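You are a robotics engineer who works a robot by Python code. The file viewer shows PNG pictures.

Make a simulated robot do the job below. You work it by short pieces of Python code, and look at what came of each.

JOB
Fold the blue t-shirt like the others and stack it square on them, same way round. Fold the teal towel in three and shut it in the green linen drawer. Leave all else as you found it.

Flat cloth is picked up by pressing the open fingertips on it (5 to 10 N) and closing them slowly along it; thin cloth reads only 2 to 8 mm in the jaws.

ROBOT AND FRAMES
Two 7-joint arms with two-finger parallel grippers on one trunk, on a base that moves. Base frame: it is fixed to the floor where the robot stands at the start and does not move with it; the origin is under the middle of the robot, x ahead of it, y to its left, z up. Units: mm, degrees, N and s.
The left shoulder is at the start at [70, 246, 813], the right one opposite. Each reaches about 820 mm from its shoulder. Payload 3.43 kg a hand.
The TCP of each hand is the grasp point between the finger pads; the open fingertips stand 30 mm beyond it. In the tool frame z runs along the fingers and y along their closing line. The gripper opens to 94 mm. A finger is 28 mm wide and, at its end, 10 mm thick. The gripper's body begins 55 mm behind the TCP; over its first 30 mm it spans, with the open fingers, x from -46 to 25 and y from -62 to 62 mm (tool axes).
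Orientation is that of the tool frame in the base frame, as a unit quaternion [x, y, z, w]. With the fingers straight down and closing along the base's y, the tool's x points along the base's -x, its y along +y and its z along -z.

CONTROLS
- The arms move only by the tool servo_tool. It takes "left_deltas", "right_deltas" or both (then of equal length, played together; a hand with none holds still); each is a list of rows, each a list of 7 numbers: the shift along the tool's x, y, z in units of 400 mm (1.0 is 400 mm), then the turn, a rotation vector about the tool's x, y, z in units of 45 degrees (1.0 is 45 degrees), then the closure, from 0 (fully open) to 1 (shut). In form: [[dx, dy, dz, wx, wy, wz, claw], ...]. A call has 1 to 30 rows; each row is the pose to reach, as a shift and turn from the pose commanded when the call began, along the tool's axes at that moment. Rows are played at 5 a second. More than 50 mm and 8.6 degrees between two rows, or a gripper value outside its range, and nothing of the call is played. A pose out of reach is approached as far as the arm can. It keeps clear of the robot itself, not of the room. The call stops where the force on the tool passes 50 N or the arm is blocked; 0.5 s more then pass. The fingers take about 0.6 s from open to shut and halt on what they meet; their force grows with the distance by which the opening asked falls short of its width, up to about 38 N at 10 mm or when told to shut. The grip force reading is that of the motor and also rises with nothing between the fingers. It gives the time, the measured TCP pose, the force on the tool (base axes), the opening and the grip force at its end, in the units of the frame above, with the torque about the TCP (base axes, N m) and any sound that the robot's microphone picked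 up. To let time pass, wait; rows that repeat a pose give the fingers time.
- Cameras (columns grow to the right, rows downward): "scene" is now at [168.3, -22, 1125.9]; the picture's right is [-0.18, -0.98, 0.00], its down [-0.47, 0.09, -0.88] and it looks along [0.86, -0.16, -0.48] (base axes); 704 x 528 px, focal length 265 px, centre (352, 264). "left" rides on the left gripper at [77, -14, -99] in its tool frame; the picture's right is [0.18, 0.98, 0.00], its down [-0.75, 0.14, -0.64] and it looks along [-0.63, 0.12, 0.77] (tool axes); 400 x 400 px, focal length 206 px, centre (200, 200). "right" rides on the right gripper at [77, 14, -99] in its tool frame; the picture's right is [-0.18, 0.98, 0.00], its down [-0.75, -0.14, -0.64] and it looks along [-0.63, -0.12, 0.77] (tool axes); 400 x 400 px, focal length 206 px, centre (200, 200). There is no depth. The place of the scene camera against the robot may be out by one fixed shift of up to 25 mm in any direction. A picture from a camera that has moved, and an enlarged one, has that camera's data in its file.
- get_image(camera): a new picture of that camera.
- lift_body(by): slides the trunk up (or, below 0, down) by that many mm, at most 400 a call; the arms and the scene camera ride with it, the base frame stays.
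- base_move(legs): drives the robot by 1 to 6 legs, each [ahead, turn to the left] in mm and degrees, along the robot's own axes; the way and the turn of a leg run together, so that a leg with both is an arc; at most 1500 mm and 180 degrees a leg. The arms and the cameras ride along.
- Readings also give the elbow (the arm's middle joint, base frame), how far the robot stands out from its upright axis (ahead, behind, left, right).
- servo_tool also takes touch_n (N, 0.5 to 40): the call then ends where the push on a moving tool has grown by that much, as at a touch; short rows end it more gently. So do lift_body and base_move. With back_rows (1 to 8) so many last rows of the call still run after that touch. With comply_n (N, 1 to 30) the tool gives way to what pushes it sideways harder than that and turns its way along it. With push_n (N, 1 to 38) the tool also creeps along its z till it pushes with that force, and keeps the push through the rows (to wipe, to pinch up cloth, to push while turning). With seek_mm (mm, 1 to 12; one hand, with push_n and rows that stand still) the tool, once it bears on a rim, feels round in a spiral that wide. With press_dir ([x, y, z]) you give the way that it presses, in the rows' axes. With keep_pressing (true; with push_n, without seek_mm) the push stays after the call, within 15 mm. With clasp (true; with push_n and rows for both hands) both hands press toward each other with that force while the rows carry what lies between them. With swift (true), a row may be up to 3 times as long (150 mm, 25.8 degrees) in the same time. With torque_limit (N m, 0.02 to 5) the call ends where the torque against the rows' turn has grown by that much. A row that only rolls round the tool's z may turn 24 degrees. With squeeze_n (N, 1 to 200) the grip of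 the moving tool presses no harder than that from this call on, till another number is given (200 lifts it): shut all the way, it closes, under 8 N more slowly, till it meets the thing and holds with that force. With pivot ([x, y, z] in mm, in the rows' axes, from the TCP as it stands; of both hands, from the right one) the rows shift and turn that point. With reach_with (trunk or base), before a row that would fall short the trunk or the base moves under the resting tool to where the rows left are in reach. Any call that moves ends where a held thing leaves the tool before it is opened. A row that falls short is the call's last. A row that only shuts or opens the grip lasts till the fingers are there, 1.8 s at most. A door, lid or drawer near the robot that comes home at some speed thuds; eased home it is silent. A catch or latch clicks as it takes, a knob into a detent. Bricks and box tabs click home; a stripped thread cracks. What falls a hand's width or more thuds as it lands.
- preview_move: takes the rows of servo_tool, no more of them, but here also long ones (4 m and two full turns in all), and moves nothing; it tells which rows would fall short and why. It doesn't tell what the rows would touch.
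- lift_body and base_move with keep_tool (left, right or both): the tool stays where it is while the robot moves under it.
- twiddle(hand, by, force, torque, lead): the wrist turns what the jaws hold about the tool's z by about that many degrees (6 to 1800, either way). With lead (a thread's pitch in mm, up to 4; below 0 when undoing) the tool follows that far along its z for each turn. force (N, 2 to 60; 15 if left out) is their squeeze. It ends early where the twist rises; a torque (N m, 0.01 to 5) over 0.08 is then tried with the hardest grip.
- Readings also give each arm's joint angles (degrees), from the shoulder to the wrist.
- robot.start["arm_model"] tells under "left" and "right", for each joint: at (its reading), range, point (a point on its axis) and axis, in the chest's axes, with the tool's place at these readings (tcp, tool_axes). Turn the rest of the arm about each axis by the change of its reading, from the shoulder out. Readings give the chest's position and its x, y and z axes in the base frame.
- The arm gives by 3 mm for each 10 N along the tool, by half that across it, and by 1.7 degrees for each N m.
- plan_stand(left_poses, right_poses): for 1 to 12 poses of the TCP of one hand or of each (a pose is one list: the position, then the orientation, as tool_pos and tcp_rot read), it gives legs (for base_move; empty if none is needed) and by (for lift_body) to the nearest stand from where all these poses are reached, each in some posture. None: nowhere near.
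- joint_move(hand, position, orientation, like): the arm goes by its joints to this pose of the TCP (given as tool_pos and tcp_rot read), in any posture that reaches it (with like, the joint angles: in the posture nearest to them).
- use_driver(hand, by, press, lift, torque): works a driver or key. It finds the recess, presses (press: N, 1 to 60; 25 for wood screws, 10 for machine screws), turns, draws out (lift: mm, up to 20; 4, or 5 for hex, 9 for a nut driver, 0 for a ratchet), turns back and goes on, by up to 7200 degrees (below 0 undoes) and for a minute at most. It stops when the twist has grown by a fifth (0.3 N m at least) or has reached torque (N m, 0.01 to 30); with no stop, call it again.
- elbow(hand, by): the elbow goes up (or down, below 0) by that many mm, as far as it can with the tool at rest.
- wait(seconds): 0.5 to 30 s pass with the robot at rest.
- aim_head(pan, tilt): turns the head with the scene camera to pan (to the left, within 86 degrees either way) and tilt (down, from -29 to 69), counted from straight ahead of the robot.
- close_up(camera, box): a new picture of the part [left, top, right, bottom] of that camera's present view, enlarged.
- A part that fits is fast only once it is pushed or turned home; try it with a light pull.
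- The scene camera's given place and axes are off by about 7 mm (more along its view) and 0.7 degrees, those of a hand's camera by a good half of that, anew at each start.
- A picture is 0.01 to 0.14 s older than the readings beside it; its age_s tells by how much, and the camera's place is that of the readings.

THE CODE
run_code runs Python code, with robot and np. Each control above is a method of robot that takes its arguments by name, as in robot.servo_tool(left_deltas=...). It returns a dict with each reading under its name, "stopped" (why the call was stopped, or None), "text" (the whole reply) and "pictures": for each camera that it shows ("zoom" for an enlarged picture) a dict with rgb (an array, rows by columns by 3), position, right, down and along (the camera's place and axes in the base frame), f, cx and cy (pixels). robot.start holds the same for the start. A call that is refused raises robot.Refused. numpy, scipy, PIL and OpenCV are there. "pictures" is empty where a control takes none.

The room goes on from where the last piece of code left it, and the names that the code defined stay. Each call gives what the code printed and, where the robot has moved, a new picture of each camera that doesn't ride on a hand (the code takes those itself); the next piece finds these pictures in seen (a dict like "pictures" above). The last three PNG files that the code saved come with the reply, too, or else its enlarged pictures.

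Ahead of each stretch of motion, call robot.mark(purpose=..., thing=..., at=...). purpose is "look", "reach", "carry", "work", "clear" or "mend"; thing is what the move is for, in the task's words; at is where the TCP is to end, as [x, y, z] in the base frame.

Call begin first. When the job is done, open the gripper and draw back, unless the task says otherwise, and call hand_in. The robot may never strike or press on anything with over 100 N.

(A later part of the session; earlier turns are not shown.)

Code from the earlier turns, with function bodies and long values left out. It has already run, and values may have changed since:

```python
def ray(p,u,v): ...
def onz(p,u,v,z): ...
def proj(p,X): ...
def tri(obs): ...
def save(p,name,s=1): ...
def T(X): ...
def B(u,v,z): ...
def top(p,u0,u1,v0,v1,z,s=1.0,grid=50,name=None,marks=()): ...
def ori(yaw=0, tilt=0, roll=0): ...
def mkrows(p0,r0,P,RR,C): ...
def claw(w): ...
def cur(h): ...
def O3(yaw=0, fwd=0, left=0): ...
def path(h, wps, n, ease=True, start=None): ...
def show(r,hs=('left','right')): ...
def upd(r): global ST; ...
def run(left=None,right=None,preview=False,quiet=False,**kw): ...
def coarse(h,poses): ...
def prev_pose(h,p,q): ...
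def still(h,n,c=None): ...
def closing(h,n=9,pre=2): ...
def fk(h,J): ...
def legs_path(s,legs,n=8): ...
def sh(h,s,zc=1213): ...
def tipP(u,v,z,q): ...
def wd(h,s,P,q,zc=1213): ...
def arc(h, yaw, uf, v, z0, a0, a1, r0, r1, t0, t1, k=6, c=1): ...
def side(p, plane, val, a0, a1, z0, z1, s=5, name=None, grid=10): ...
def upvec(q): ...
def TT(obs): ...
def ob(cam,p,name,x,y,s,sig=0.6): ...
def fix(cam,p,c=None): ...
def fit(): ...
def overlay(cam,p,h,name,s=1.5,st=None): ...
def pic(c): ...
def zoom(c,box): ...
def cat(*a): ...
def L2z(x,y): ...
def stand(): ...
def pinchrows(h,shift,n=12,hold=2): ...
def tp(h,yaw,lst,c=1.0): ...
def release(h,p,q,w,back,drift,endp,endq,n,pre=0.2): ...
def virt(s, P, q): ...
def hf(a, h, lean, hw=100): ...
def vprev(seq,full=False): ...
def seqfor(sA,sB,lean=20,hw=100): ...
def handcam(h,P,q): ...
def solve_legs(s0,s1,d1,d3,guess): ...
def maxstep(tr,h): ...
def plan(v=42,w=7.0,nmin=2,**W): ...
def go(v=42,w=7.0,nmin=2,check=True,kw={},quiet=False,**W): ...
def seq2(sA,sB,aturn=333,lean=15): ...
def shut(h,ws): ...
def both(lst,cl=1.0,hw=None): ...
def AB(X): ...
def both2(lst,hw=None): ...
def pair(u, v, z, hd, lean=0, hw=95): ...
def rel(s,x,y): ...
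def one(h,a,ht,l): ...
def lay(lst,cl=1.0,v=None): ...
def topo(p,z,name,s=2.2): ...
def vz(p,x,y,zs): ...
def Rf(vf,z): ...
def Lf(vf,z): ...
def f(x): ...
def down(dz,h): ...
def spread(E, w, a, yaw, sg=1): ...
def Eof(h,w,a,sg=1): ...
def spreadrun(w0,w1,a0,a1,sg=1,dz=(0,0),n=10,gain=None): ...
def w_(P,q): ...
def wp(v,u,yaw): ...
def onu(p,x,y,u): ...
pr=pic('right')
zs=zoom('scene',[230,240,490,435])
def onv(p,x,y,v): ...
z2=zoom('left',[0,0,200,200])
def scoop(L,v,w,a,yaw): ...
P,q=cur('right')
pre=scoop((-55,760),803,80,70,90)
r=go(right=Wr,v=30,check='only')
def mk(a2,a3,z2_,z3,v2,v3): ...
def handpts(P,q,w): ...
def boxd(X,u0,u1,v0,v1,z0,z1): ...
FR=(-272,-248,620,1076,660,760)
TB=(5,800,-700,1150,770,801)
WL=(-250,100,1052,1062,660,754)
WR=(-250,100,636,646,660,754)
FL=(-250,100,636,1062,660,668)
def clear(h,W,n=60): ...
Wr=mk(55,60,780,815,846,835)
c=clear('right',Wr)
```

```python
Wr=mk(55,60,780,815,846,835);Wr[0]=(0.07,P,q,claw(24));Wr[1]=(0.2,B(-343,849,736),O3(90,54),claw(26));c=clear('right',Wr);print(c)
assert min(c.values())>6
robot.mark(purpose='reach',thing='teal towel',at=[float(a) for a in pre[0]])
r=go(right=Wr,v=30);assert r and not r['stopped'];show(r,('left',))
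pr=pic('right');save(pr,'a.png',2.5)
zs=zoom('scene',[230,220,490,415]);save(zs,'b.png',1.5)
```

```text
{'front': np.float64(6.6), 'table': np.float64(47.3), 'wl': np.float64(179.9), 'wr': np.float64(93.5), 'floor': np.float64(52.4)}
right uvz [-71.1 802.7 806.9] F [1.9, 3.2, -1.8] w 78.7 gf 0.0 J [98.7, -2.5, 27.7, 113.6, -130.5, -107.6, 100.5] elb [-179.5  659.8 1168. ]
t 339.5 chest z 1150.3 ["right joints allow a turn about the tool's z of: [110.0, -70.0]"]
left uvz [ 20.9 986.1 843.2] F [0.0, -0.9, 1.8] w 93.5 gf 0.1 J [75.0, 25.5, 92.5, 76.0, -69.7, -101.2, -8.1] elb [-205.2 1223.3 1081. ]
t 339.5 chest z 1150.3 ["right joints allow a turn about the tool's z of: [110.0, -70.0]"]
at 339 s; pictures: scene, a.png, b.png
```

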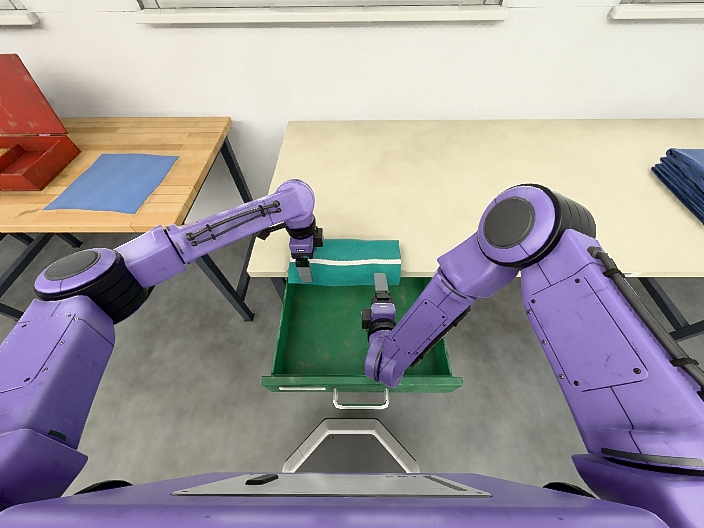

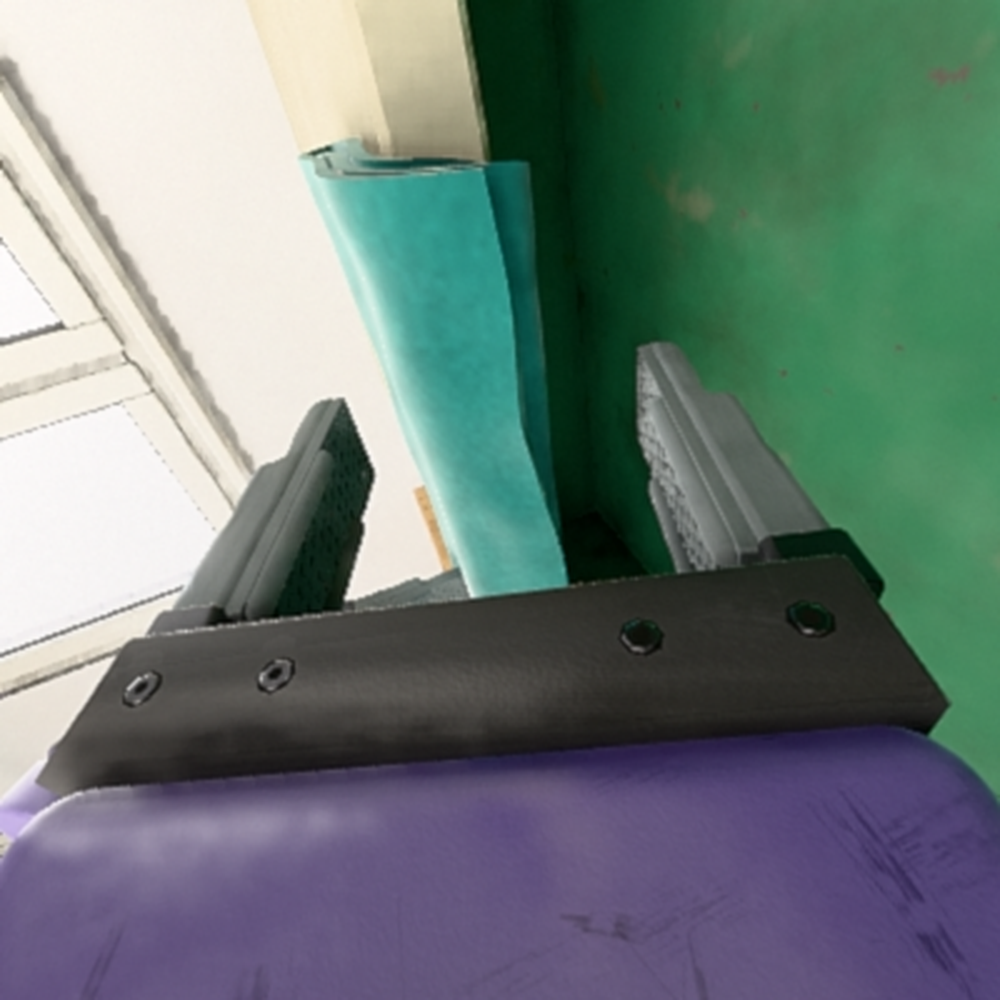

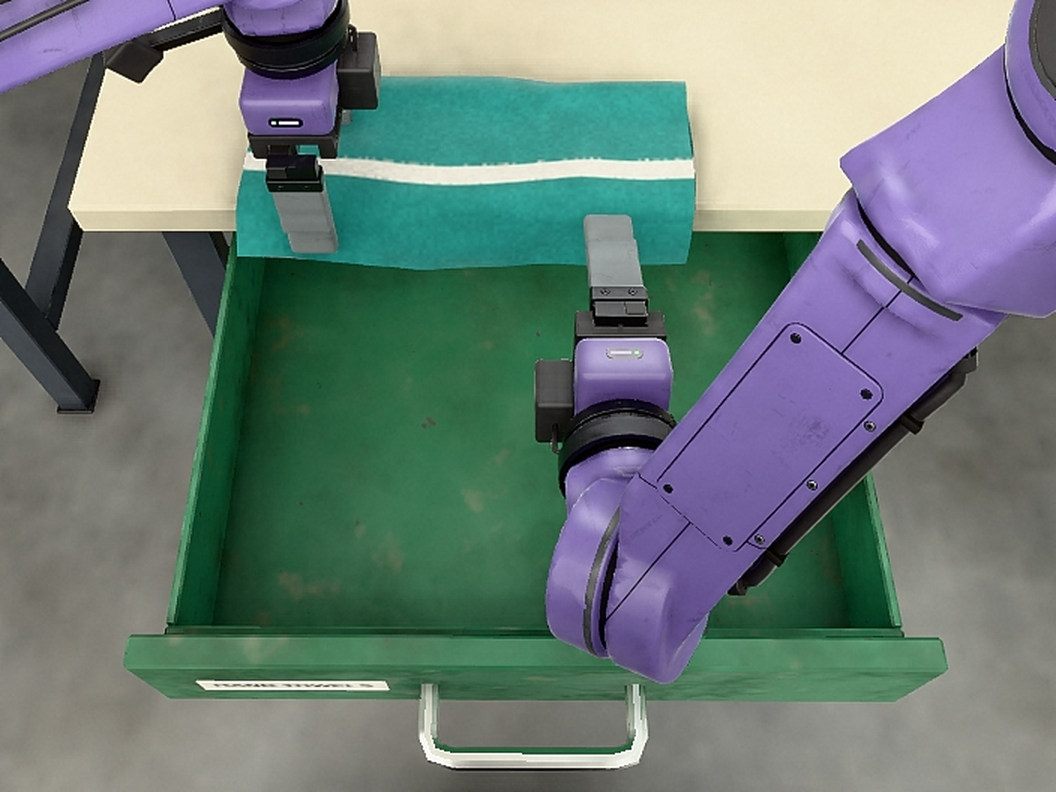

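```python
for v in(742,746): print(v,'fold corner',onv(pr,528/2.5,162/2.5,v),'flap corner',onv(pr,484/2.5,168/2.5,v))
for u in(-25,-15,-5): print(u,'low edge',onu(pr,542/2.5,330/2.5,u),onu(pr,550/2.5,440/2.5,u),'flap',onu(pr,515/2.5,330/2.5,u),onu(pr,562/2.5,550/2.5,u))
print('table face', [onu(pr,x/2.5,y/2.5,5) for x,y in((475,80),(368,80))])
side(pr,'v',745,-60,60,750,830,s=9,name='a.png')
```

```text
742 fold corner [-54.  742.  780.9] flap corner [-45.4 742.  787.7]
746 fold corner [-22.4 746.  768.6] flap corner [-11.6 746.  777.2]
-25 low edge [-25.  789.3 772. ] [-25.  828.9 774.7] flap [-25.  786.6 780.6] [-25.  883.9 776.7]
-15 low edge [-15.  793.5 768.3] [-15.  835.9 771.1] flap [-15.  790.7 777.4] [-15.  894.7 773.2]
-5 low edge [ -5.  797.8 764.5] [ -5.  842.9 767.6] flap [ -5.  794.8 774.2] [ -5.  905.5 769.8]
table face [array([  5. , 727.4, 770.2]), array([  5. , 722.2, 799.1])]
at 339 s; pictures: a.png
```

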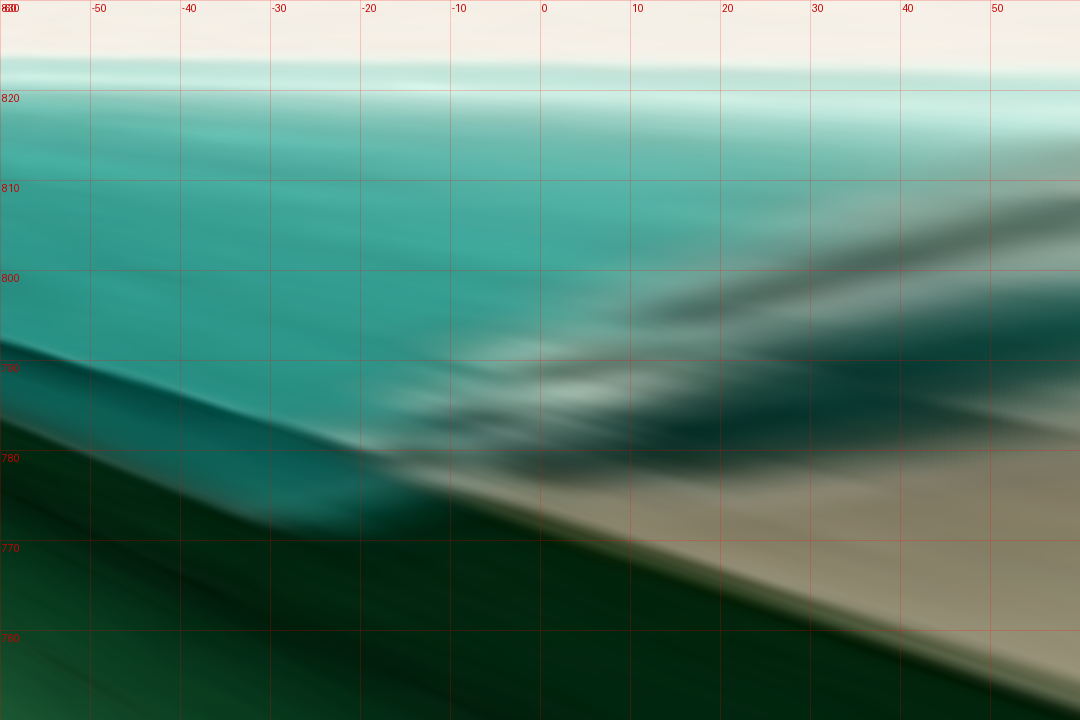

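```python
Wr=[(0.4,*scoop((-1,756),803,80,70,90)),(0.6,*scoop((-3,780),803,62,70,90)),(0.8,*scoop((-10,803),803,42,70,90)),(0.92,*scoop((-3,804),803,26,70,90)),(1,*scoop((-3,804),803,10,70,90)[:2],1.0)]
print(clear('right',Wr[:4]+[(1,*scoop((-3,804),803,10,70,90))]))
robot.mark(purpose='reach',thing='teal towel',at=[float(a) for a in Wr[-1][1]])
tr=path('right',Wr,15)
r=run(right=tuple(list(x)+[x[-1]]*2 for x in tr));assert not r['stopped'];show(r,('left',))
pr=pic('right');save(pr,'a.png',2.5);pl=pic('left');save(pl,'c.png',2)
zs=zoom('scene',[260,220,440,355]);save(zs,'b.png',1.5)
```

```text
{'front': np.float64(51.9), 'table': np.float64(6.6), 'wl': np.float64(203.2), 'wr': np.float64(90.7), 'floor': np.float64(78.6)}
right uvz [-29.6 803.6 819.5] F [1.9, 2.0, -1.3] w 10.6 gf 37.9 J [101.7, -2.6, 26.8, 109.0, -134.3, -98.1, 95.2] elb [-181.7  660.3 1186. ]
t 343.0 chest z 1153.4 ["right joints allow a turn about the tool's z of: [110.0, -60.0]"]
left uvz [ 20.9 986.1 843.2] F [0.2, -0.7, 1.7] w 93.5 gf 0.0 J [74.7, 25.4, 92.4, 75.7, -70.1, -100.8, -8.3] elb [-206.2 1223.1 1082. ]
t 343.0 chest z 1153.4 ["right joints allow a turn about the tool's z of: [110.0, -60.0]"]
at 343 s; pictures: scene, a.png, c.png, b.png
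```

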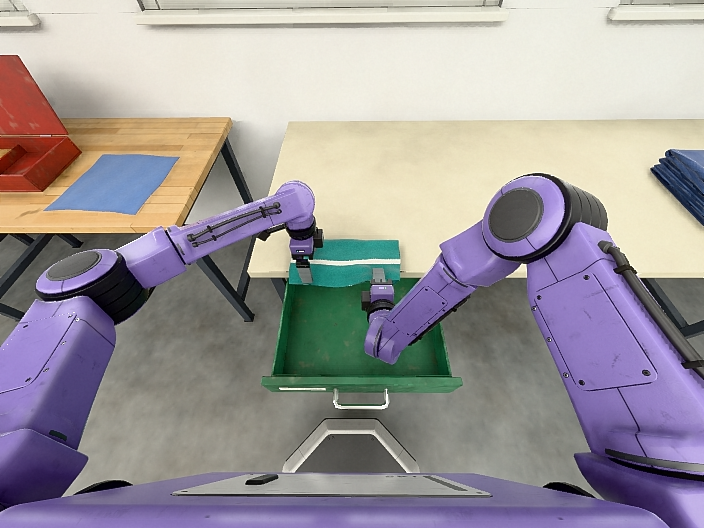

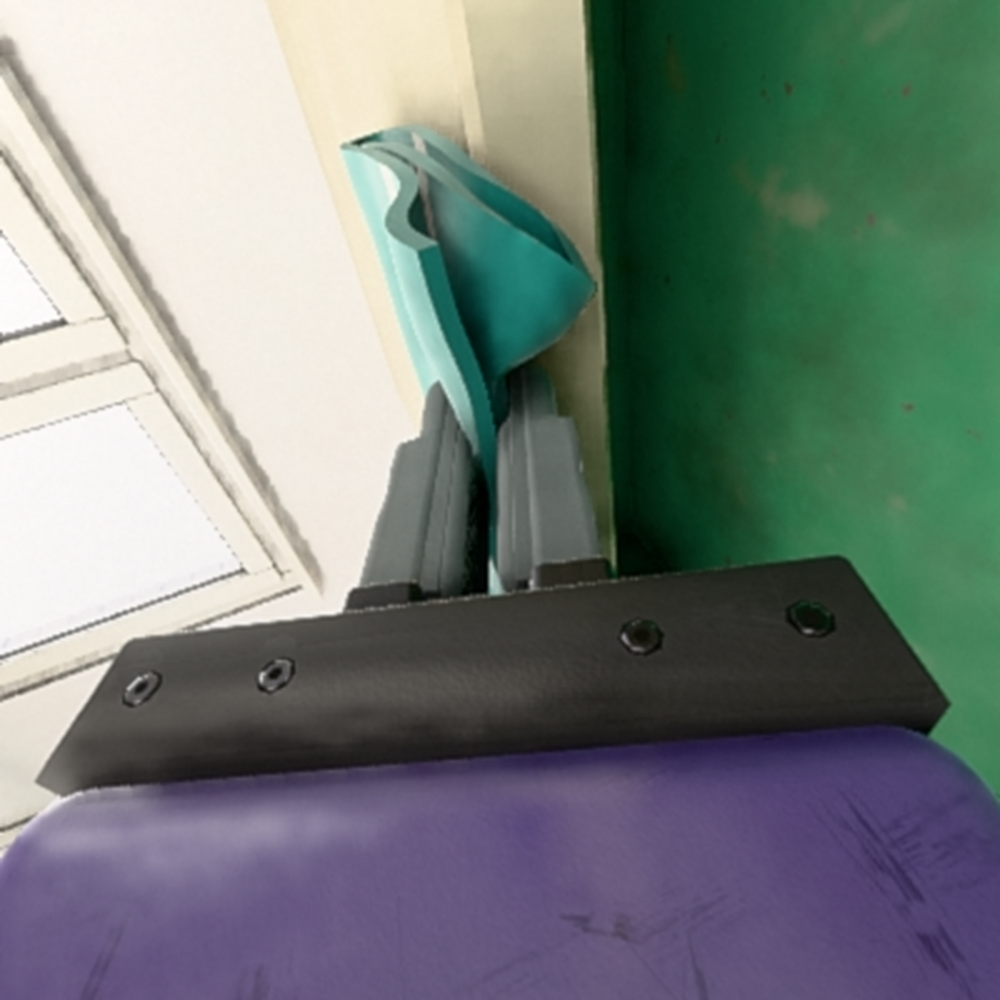

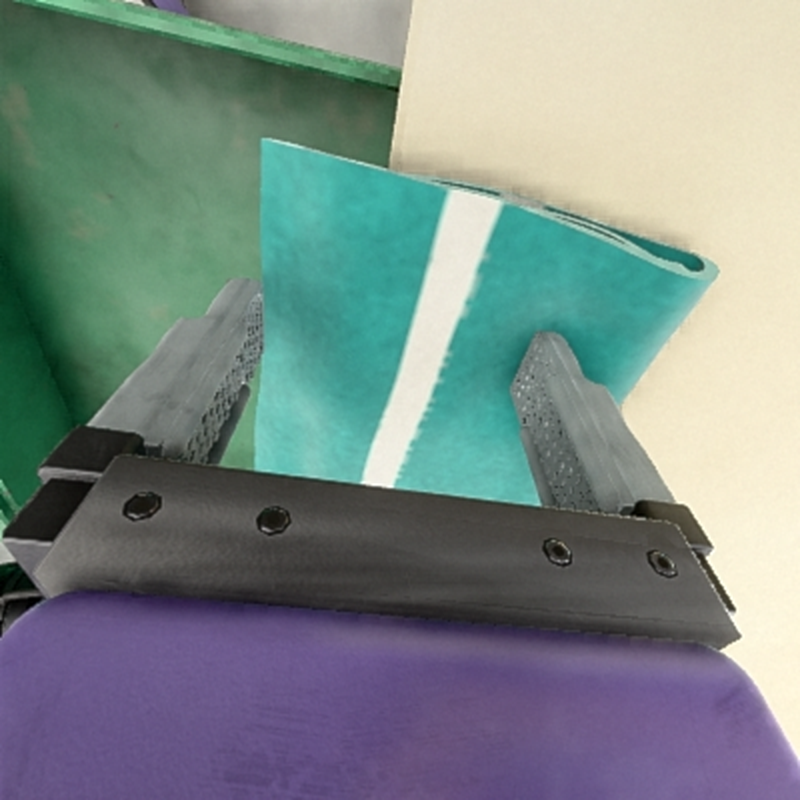

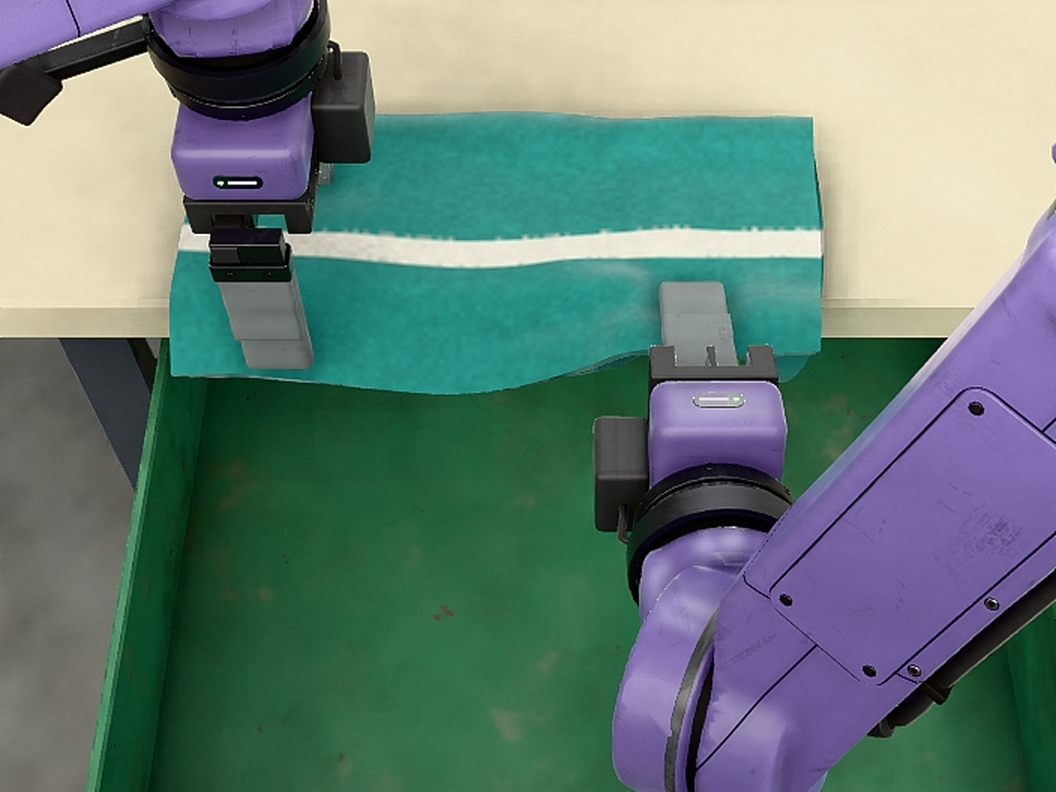

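```python
z1=zoom('right',[140,90,260,240]);save(z1,'a.png',2.5)
for x,y in((500,378),(530,360),(570,325),(595,288)): print([onu(pr,x/2.5,y/2.5,u) for u in(-25,-15,-5)])
```

```text
[array([-25. , 779.9, 812.1]), array([-15. , 785. , 809.6]), array([ -5., 790., 807.])]
[array([-25. , 778. , 804.5]), array([-15. , 782.9, 801.2]), array([ -5. , 787.8, 797.9])]
[array([-25. , 773. , 794.2]), array([-15. , 777.4, 789.8]), array([ -5. , 781.8, 785.5])]
[array([-25. , 766.8, 787.6]), array([-15. , 770.6, 782.6]), array([ -5. , 774.4, 777.7])]
at 343 s; pictures: a.png
```

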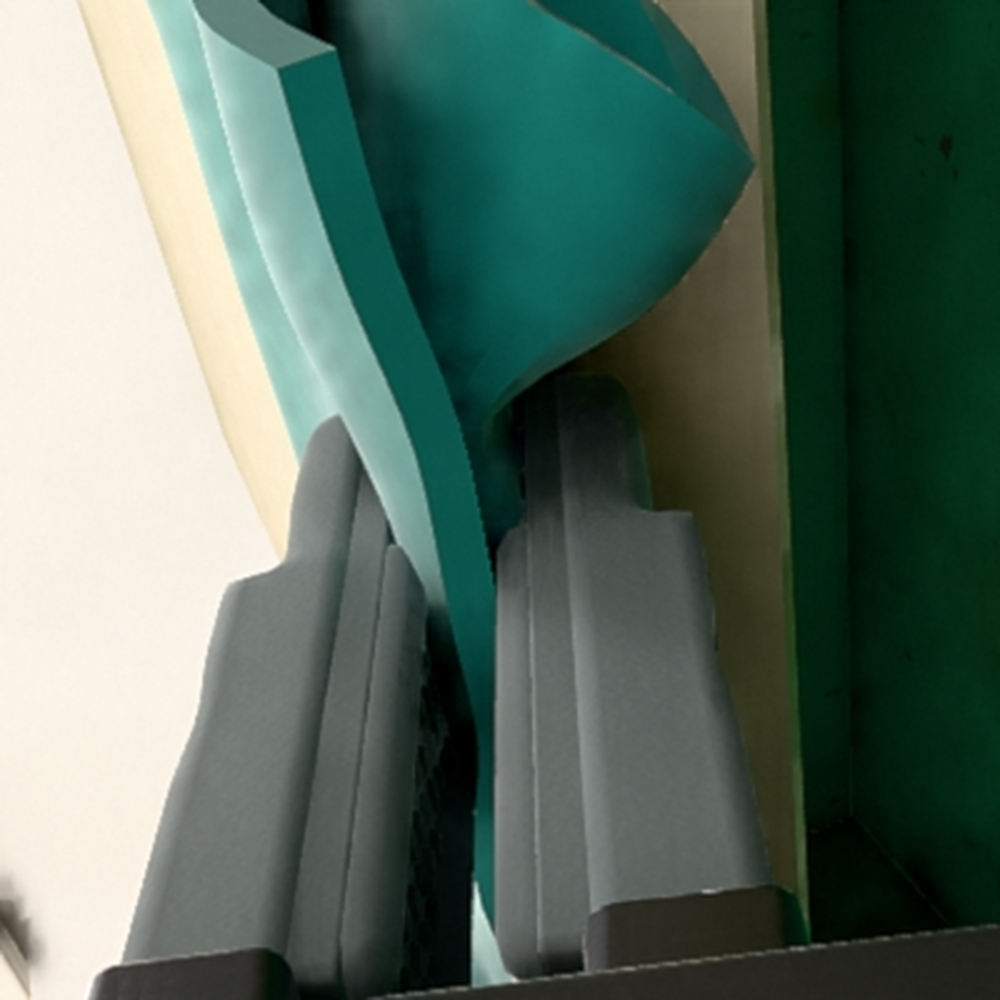

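```python
PL,q0=cur('left')
pre=scoop((-55,762),973,80,70,-90)
Wl=[(0.14,PL+[0,0,26],q0,0),(0.5,B(-62,982,872),O3(-90,30),claw(84)),(0.8,B(-98,976,835),O3(-90,58),claw(80)),(1,*pre)]
c=clear('left',Wl);print(c)
Ps,qs,cs=path('left',Wl,60);print('towel gap',[round(boxd(handpts(p_,q_,(1-c_)*94),-34,115,735,1045,770,818)) for p_,q_,c_ in zip(Ps,qs,cs)][::4])
robot.mark(purpose='reach',thing='teal towel',at=[float(a) for a in pre[0]])
r=go(left=Wl,v=32,w=7);assert r and not r['stopped'];show(r,('right',))
pl=pic('left');save(pl,'a.png',2.5)
zs=zoom('scene',[260,220,440,355]);save(zs,'b.png',1.5)
```

```text
{'front': np.float64(54.0), 'table': np.float64(12.2), 'wl': np.float64(50.4), 'wr': np.float64(281.5), 'floor': np.float64(84.6)}
towel gap [0, 2, 11, 19, 20, 16, 29, 47, 51, 45, 40, 36, 29, 24, 21]
left uvz [-69.6 973.3 809. ] F [-5.1, -4.0, -0.1] w 80.6 gf 0.1 J [69.7, 32.5, 57.8, 115.0, -163.9, -105.2, 62.2] elb [-234.7 1259.9 1047. ]
t 346.2 chest z 1151.5 ["left joints allow a turn about the tool's z of: [210.0, -110.0]"]
right uvz [-29.5 803.7 819.3] F [2.5, 2.5, -0.9] w 10.6 gf 38.1 J [102.0, -2.5, 26.9, 109.3, -134.2, -98.1, 95.2] elb [-181.4  659.3 1186. ]
t 346.2 chest z 1151.5 ["left joints allow a turn about the tool's z of: [210.0, -110.0]"]
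at 346 s; pictures: scene, a.png, b.png
```

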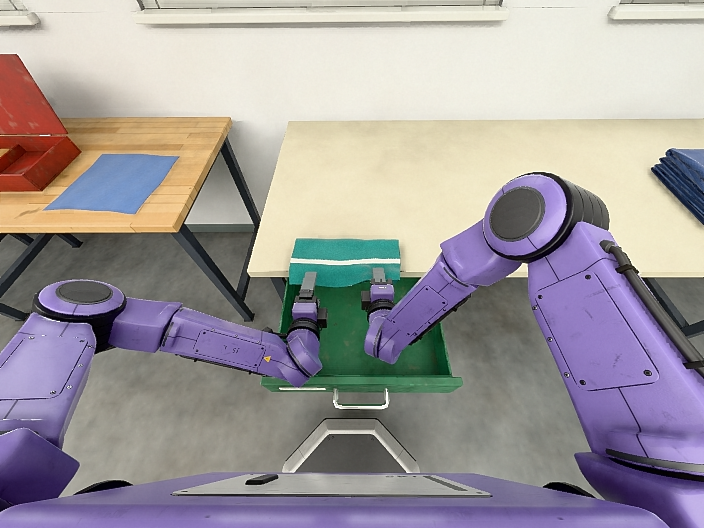

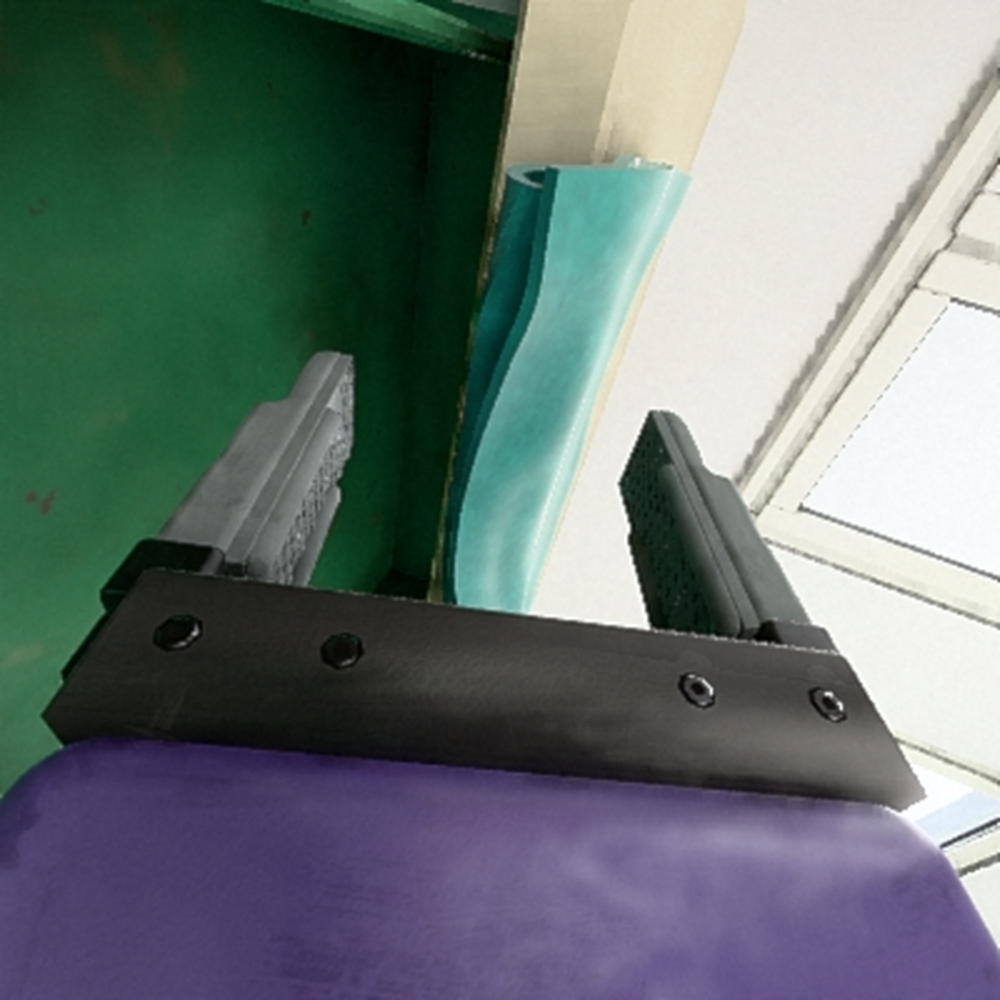

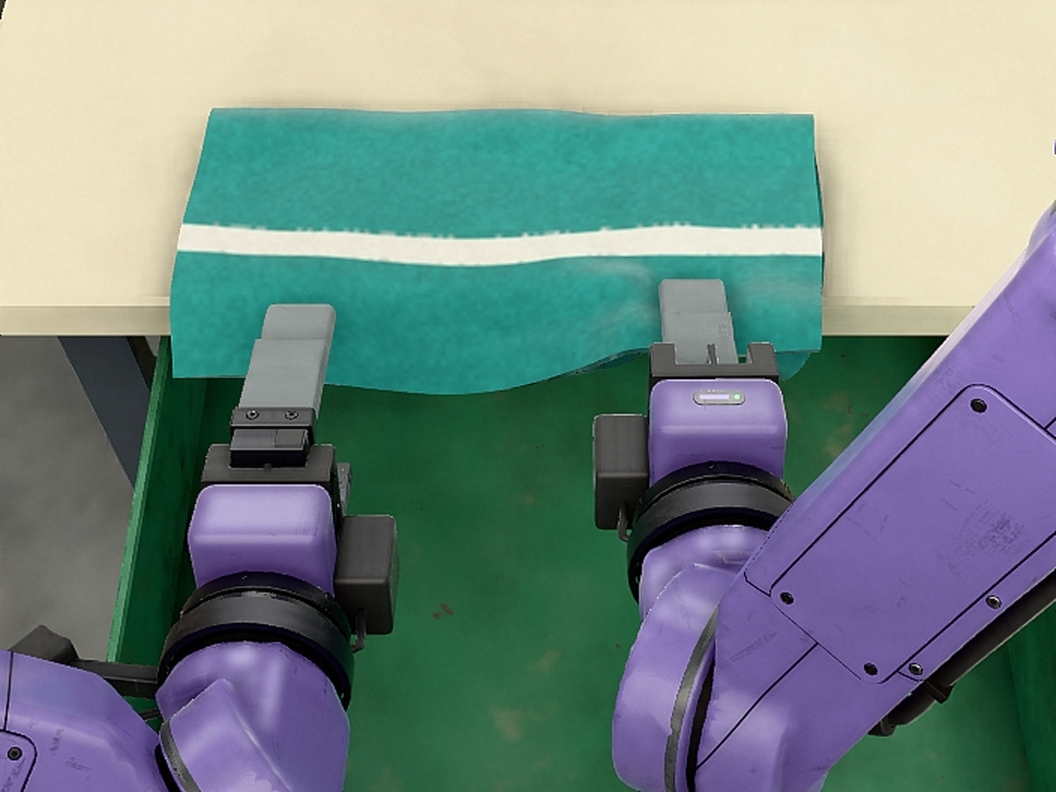

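```python
for u in(-25,-15): print(u,'low edge',onu(pl,474/2.5,330/2.5,u),onu(pl,462/2.5,410/2.5,u),'flap',onu(pl,500/2.5,380/2.5,u))
Wl=[(0.4,*scoop((0,762),973,78,70,-90)),(0.6,*scoop((-6,784),973,60,70,-90)),(0.8,*scoop((-14,803),973,40,70,-90)),(0.92,*scoop((-13,804),973,24,70,-90)),(1,*scoop((-13,804),973,10,70,-90)[:2],1.0)]
print(clear('left',Wl[:4]+[(1,*scoop((-13,804),973,10,70,-90))]))
go(left=Wl,check='only')
```

```text
-25 low edge [-25.  991.9 781.2] [-25.  964.5 781.6] flap [-25.  979.3 792.2]
-15 low edge [-15.  987.7 777.9] [-15.  958.5 778.2] flap [-15.  974.2 789.6]
{'front': np.float64(53.7), 'table': np.float64(6.0), 'wl': np.float64(49.1), 'wr': np.float64(281.4), 'floor': np.float64(83.8)}
ok 8
at 346 s; pictures: scene
```

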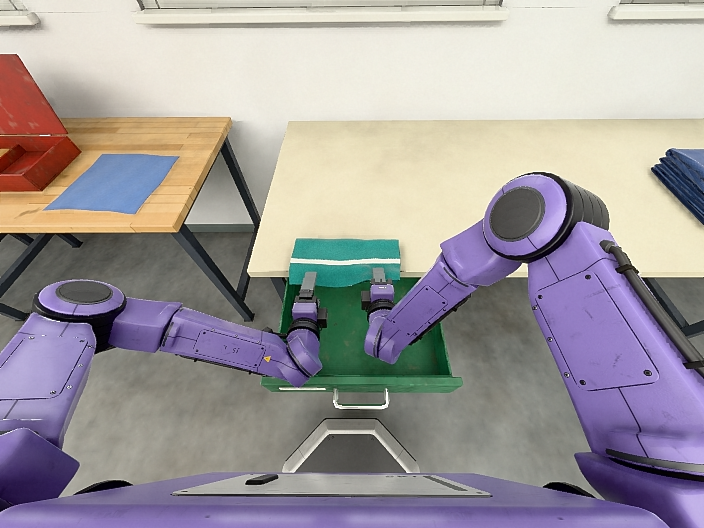

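```python
Wl=[(0.4,*scoop((0,764),973,76,70,-90)),(0.6,*scoop((-5,784),973,60,70,-90)),(0.8,*scoop((-12,803),973,40,70,-90)),(0.92,*scoop((-11,804),973,24,70,-90)),(1,*scoop((-11,804),973,10,70,-90)[:2],1.0)]
robot.mark(purpose='reach',thing='teal towel',at=[float(a) for a in Wl[-1][1]])
tr=path('left',Wl,14)
r=run(left=tuple(list(x)+[x[-1]]*2 for x in tr));assert not r['stopped'];show(r,('right',))
pl=pic('left');save(pl,'a.png',2.5);z1=zoom('left',[140,90,260,240]);save(z1,'c.png',2)
zs=zoom('scene',[260,220,440,355]);save(zs,'b.png',1.5)
```

```text
left uvz [-37.  972.9 819.2] F [-2.9, -5.0, 0.2] w 8.0 gf 27.5 J [87.3, 21.8, 43.4, 112.1, -151.5, -101.9, 74.1] elb [-195.6 1214.5 1117. ]
t 349.4 chest z 1151.2 ["left joints allow a turn about the tool's z of: [150.0, -110.0]"]
right uvz [-29.5 803.7 819.1] F [2.0, 2.7, -1.2] w 10.6 gf 38.1 J [102.0, -2.5, 26.9, 109.3, -134.1, -98.1, 95.2] elb [-181.4  659.3 1185. ]
t 349.4 chest z 1151.2 ["left joints allow a turn about the tool's z of: [150.0, -110.0]"]
at 349 s; pictures: scene, a.png, c.png, b.png
```

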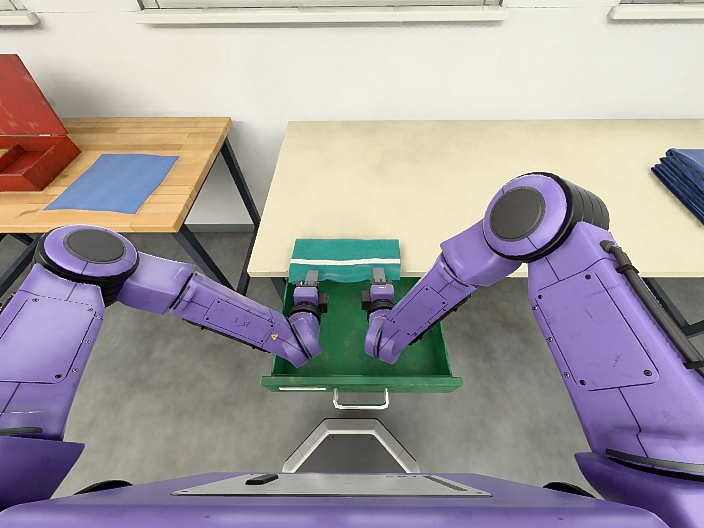

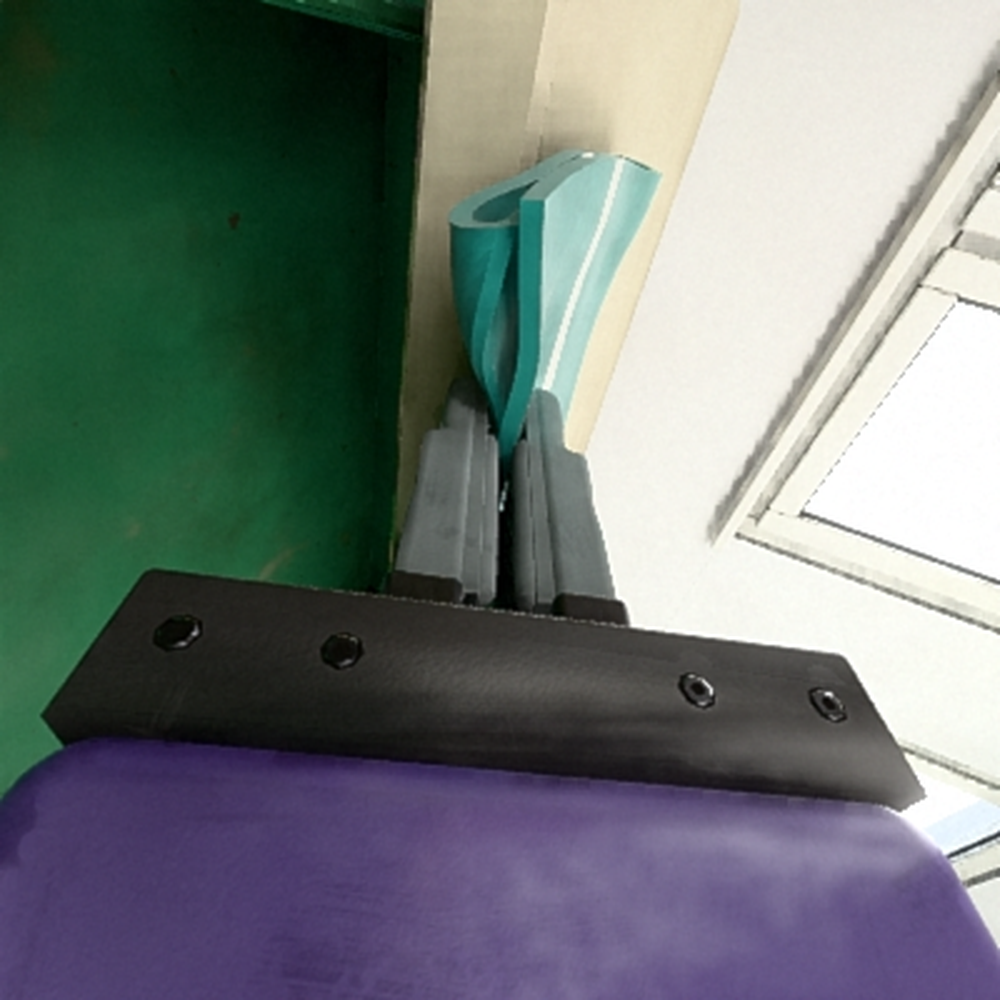

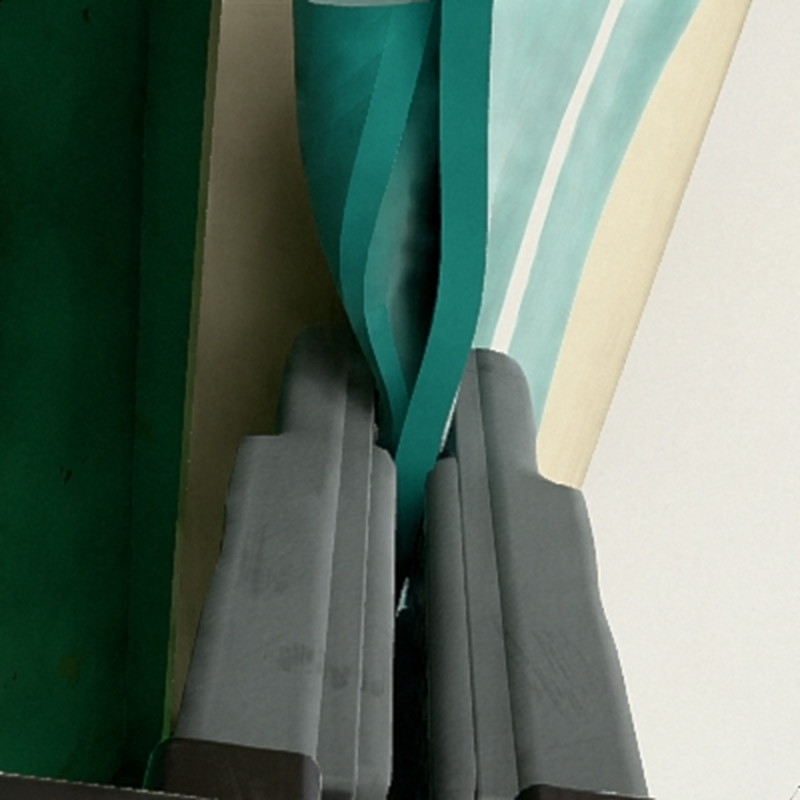

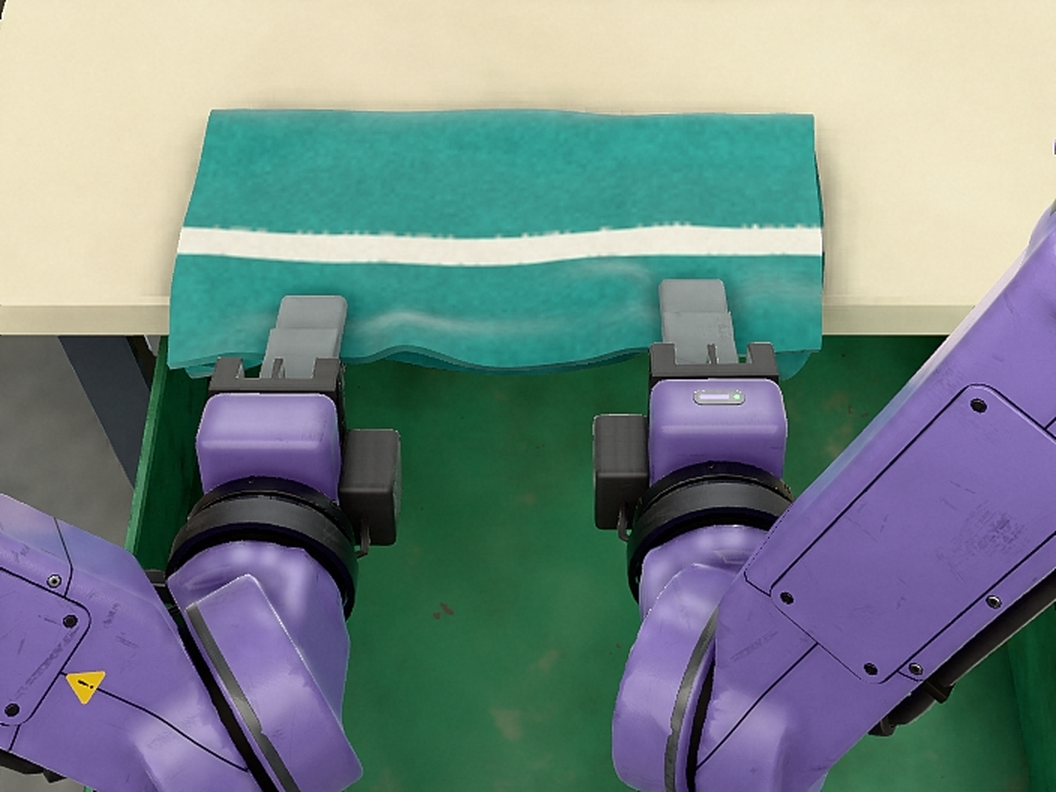

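```python
def two(s,u,v,z,a,du,cl=1.0,hw=85):
    qa=O3(-90,a);qb=O3(90,a)
    return (s,tipP(u-du/2,v+hw,z,qa),qa,cl),(s,tipP(u+du/2,v-hw,z,qb),qb,cl)
W=[two(0.2,-2,887,862,56,8),two(0.42,-8,878,920,36,10),two(0.6,-32,862,938,20,11),two(0.8,-38,851,880,16,11),two(1,-34,849,806,16,11)]
Wl=[w[0] for w in W];Wr=[w[1] for w in W]
print(clear('left',Wl),clear('right',Wr))
robot.mark(purpose='carry',thing='teal towel',at=[float(a) for a in two(1,-142,849,684,20,11)[0][1]])
r=go(left=Wl,right=Wr,v=22,w=5);assert r and not r['stopped']
pl=pic('left');save(pl,'a.png',2);pr=pic('right');save(pr,'c.png',2)
zs=zoom('scene',[240,230,480,410]);save(zs,'b.png',1.5)
```

```text
{'front': np.float64(76.6), 'table': np.float64(16.7), 'wl': np.float64(60.7), 'wr': np.float64(268.6), 'floor': np.float64(114.1)} {'front': np.float64(78.8), 'table': np.float64(9.5), 'wl': np.float64(204.7), 'wr': np.float64(101.4), 'floor': np.float64(113.6)}
left uvz [-48.6 934.1 834.3] F [-1.2, -1.2, -0.4] w 7.6 gf 26.9 J [101.9, 20.7, 55.1, 103.0, -86.3, -65.2, 15.3] elb [-194.3 1205.6 1192. ]
right uvz [-37.  763.5 834.5] F [1.2, 0.5, -0.2] w 9.9 gf 36.0 J [121.4, 11.3, 29.6, 106.2, -77.8, -36.6, 4.4] elb [-210.9  591.4 1278. ]
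t 353.6 chest z 1151.0 ["left joints allow a turn about the tool's z of: [180.0, -160.0]", "right joints allow a turn about the tool's z of: [220.0, -180.0]"]
at 354 s; pictures: scene, a.png, c.png, b.png
```

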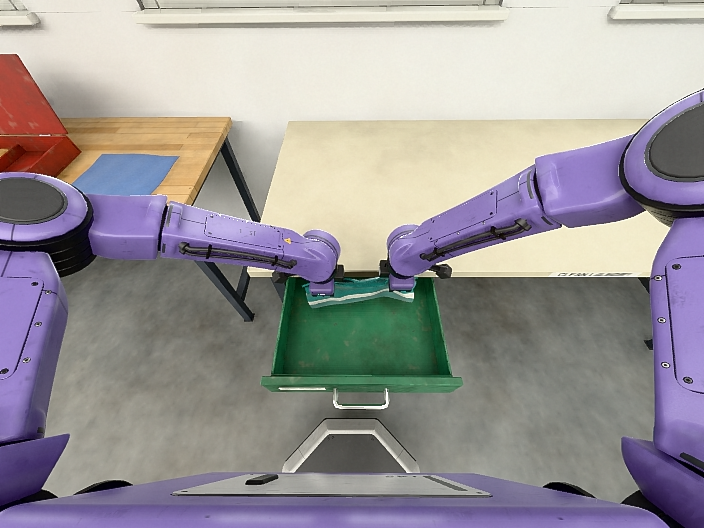

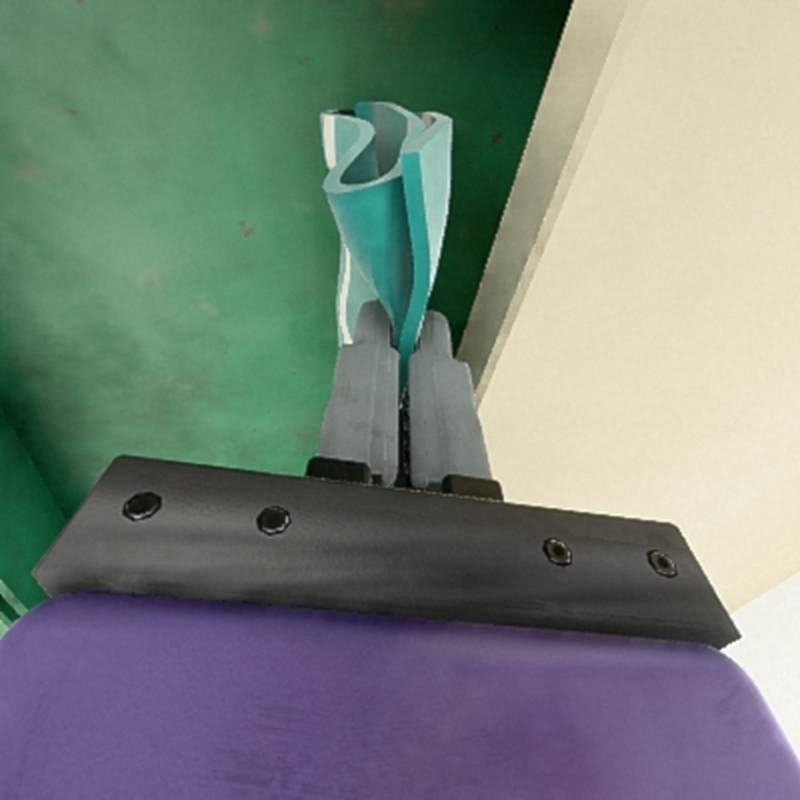

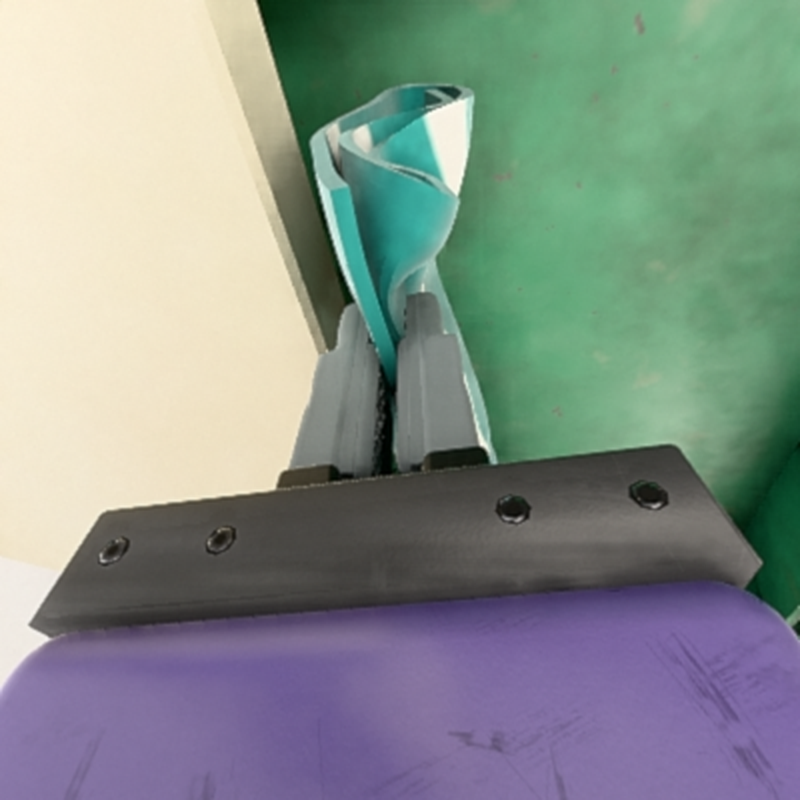

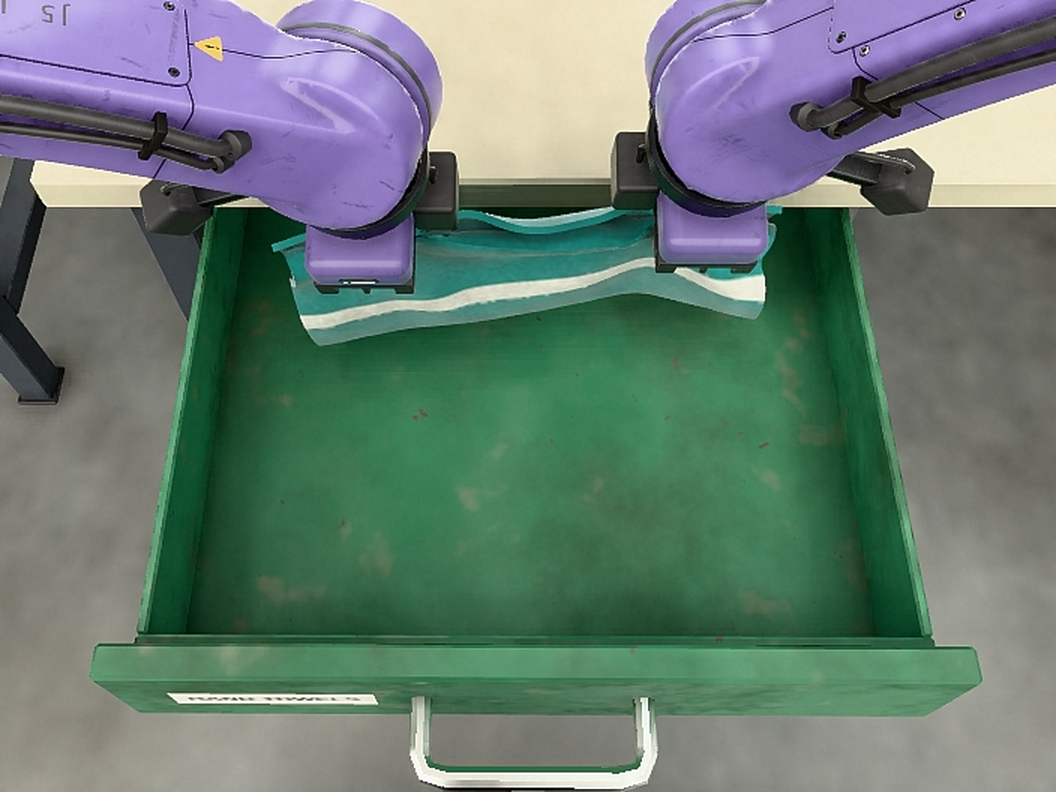

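```python
W=[two(0.16,-44,849,788,16,11),two(0.5,-86,849,745,16,10),two(0.82,-126,849,703,16,10),two(1,-150,849,686,15,10)]
Wl=[w[0] for w in W];Wr=[w[1] for w in W]
print(clear('left',Wl),clear('right',Wr))
r=go(left=Wl,right=Wr,v=15,w=5);assert r and not r['stopped']
pl=pic('left');save(pl,'a.png',2);pr=pic('right');save(pr,'c.png',2)
zs=zoom('scene',[240,230,480,410]);save(zs,'b.png',1.5)
```

```text
{'front': np.float64(9.8), 'table': np.float64(36.4), 'wl': np.float64(50.3), 'wr': np.float64(242.0), 'floor': np.float64(15.4)} {'front': np.float64(18.4), 'table': np.float64(25.3), 'wl': np.float64(242.0), 'wr': np.float64(50.3), 'floor': np.float64(15.4)}
left uvz [-162.9  932.6  716.1] F [-0.6, -1.5, 1.4] w 7.6 gf 27.3 J [88.2, 15.7, 46.7, 109.9, -110.6, -63.9, 40.3] elb [-187.4 1183.6 1122. ]
right uvz [-152.8  764.4  716.4] F [2.4, -0.1, 3.9] w 10.3 gf 36.5 J [103.8, 8.4, 27.2, 114.7, -120.1, -43.1, 49.6] elb [-182.2  604.2 1194. ]
t 356.8 chest z 1150.8 ["left joints allow a turn about the tool's z of: [210.0, -140.0]", "right joints allow a turn about the tool's z of: [150.0, -110.0]"]
at 357 s; pictures: scene, a.png, c.png, b.png
```

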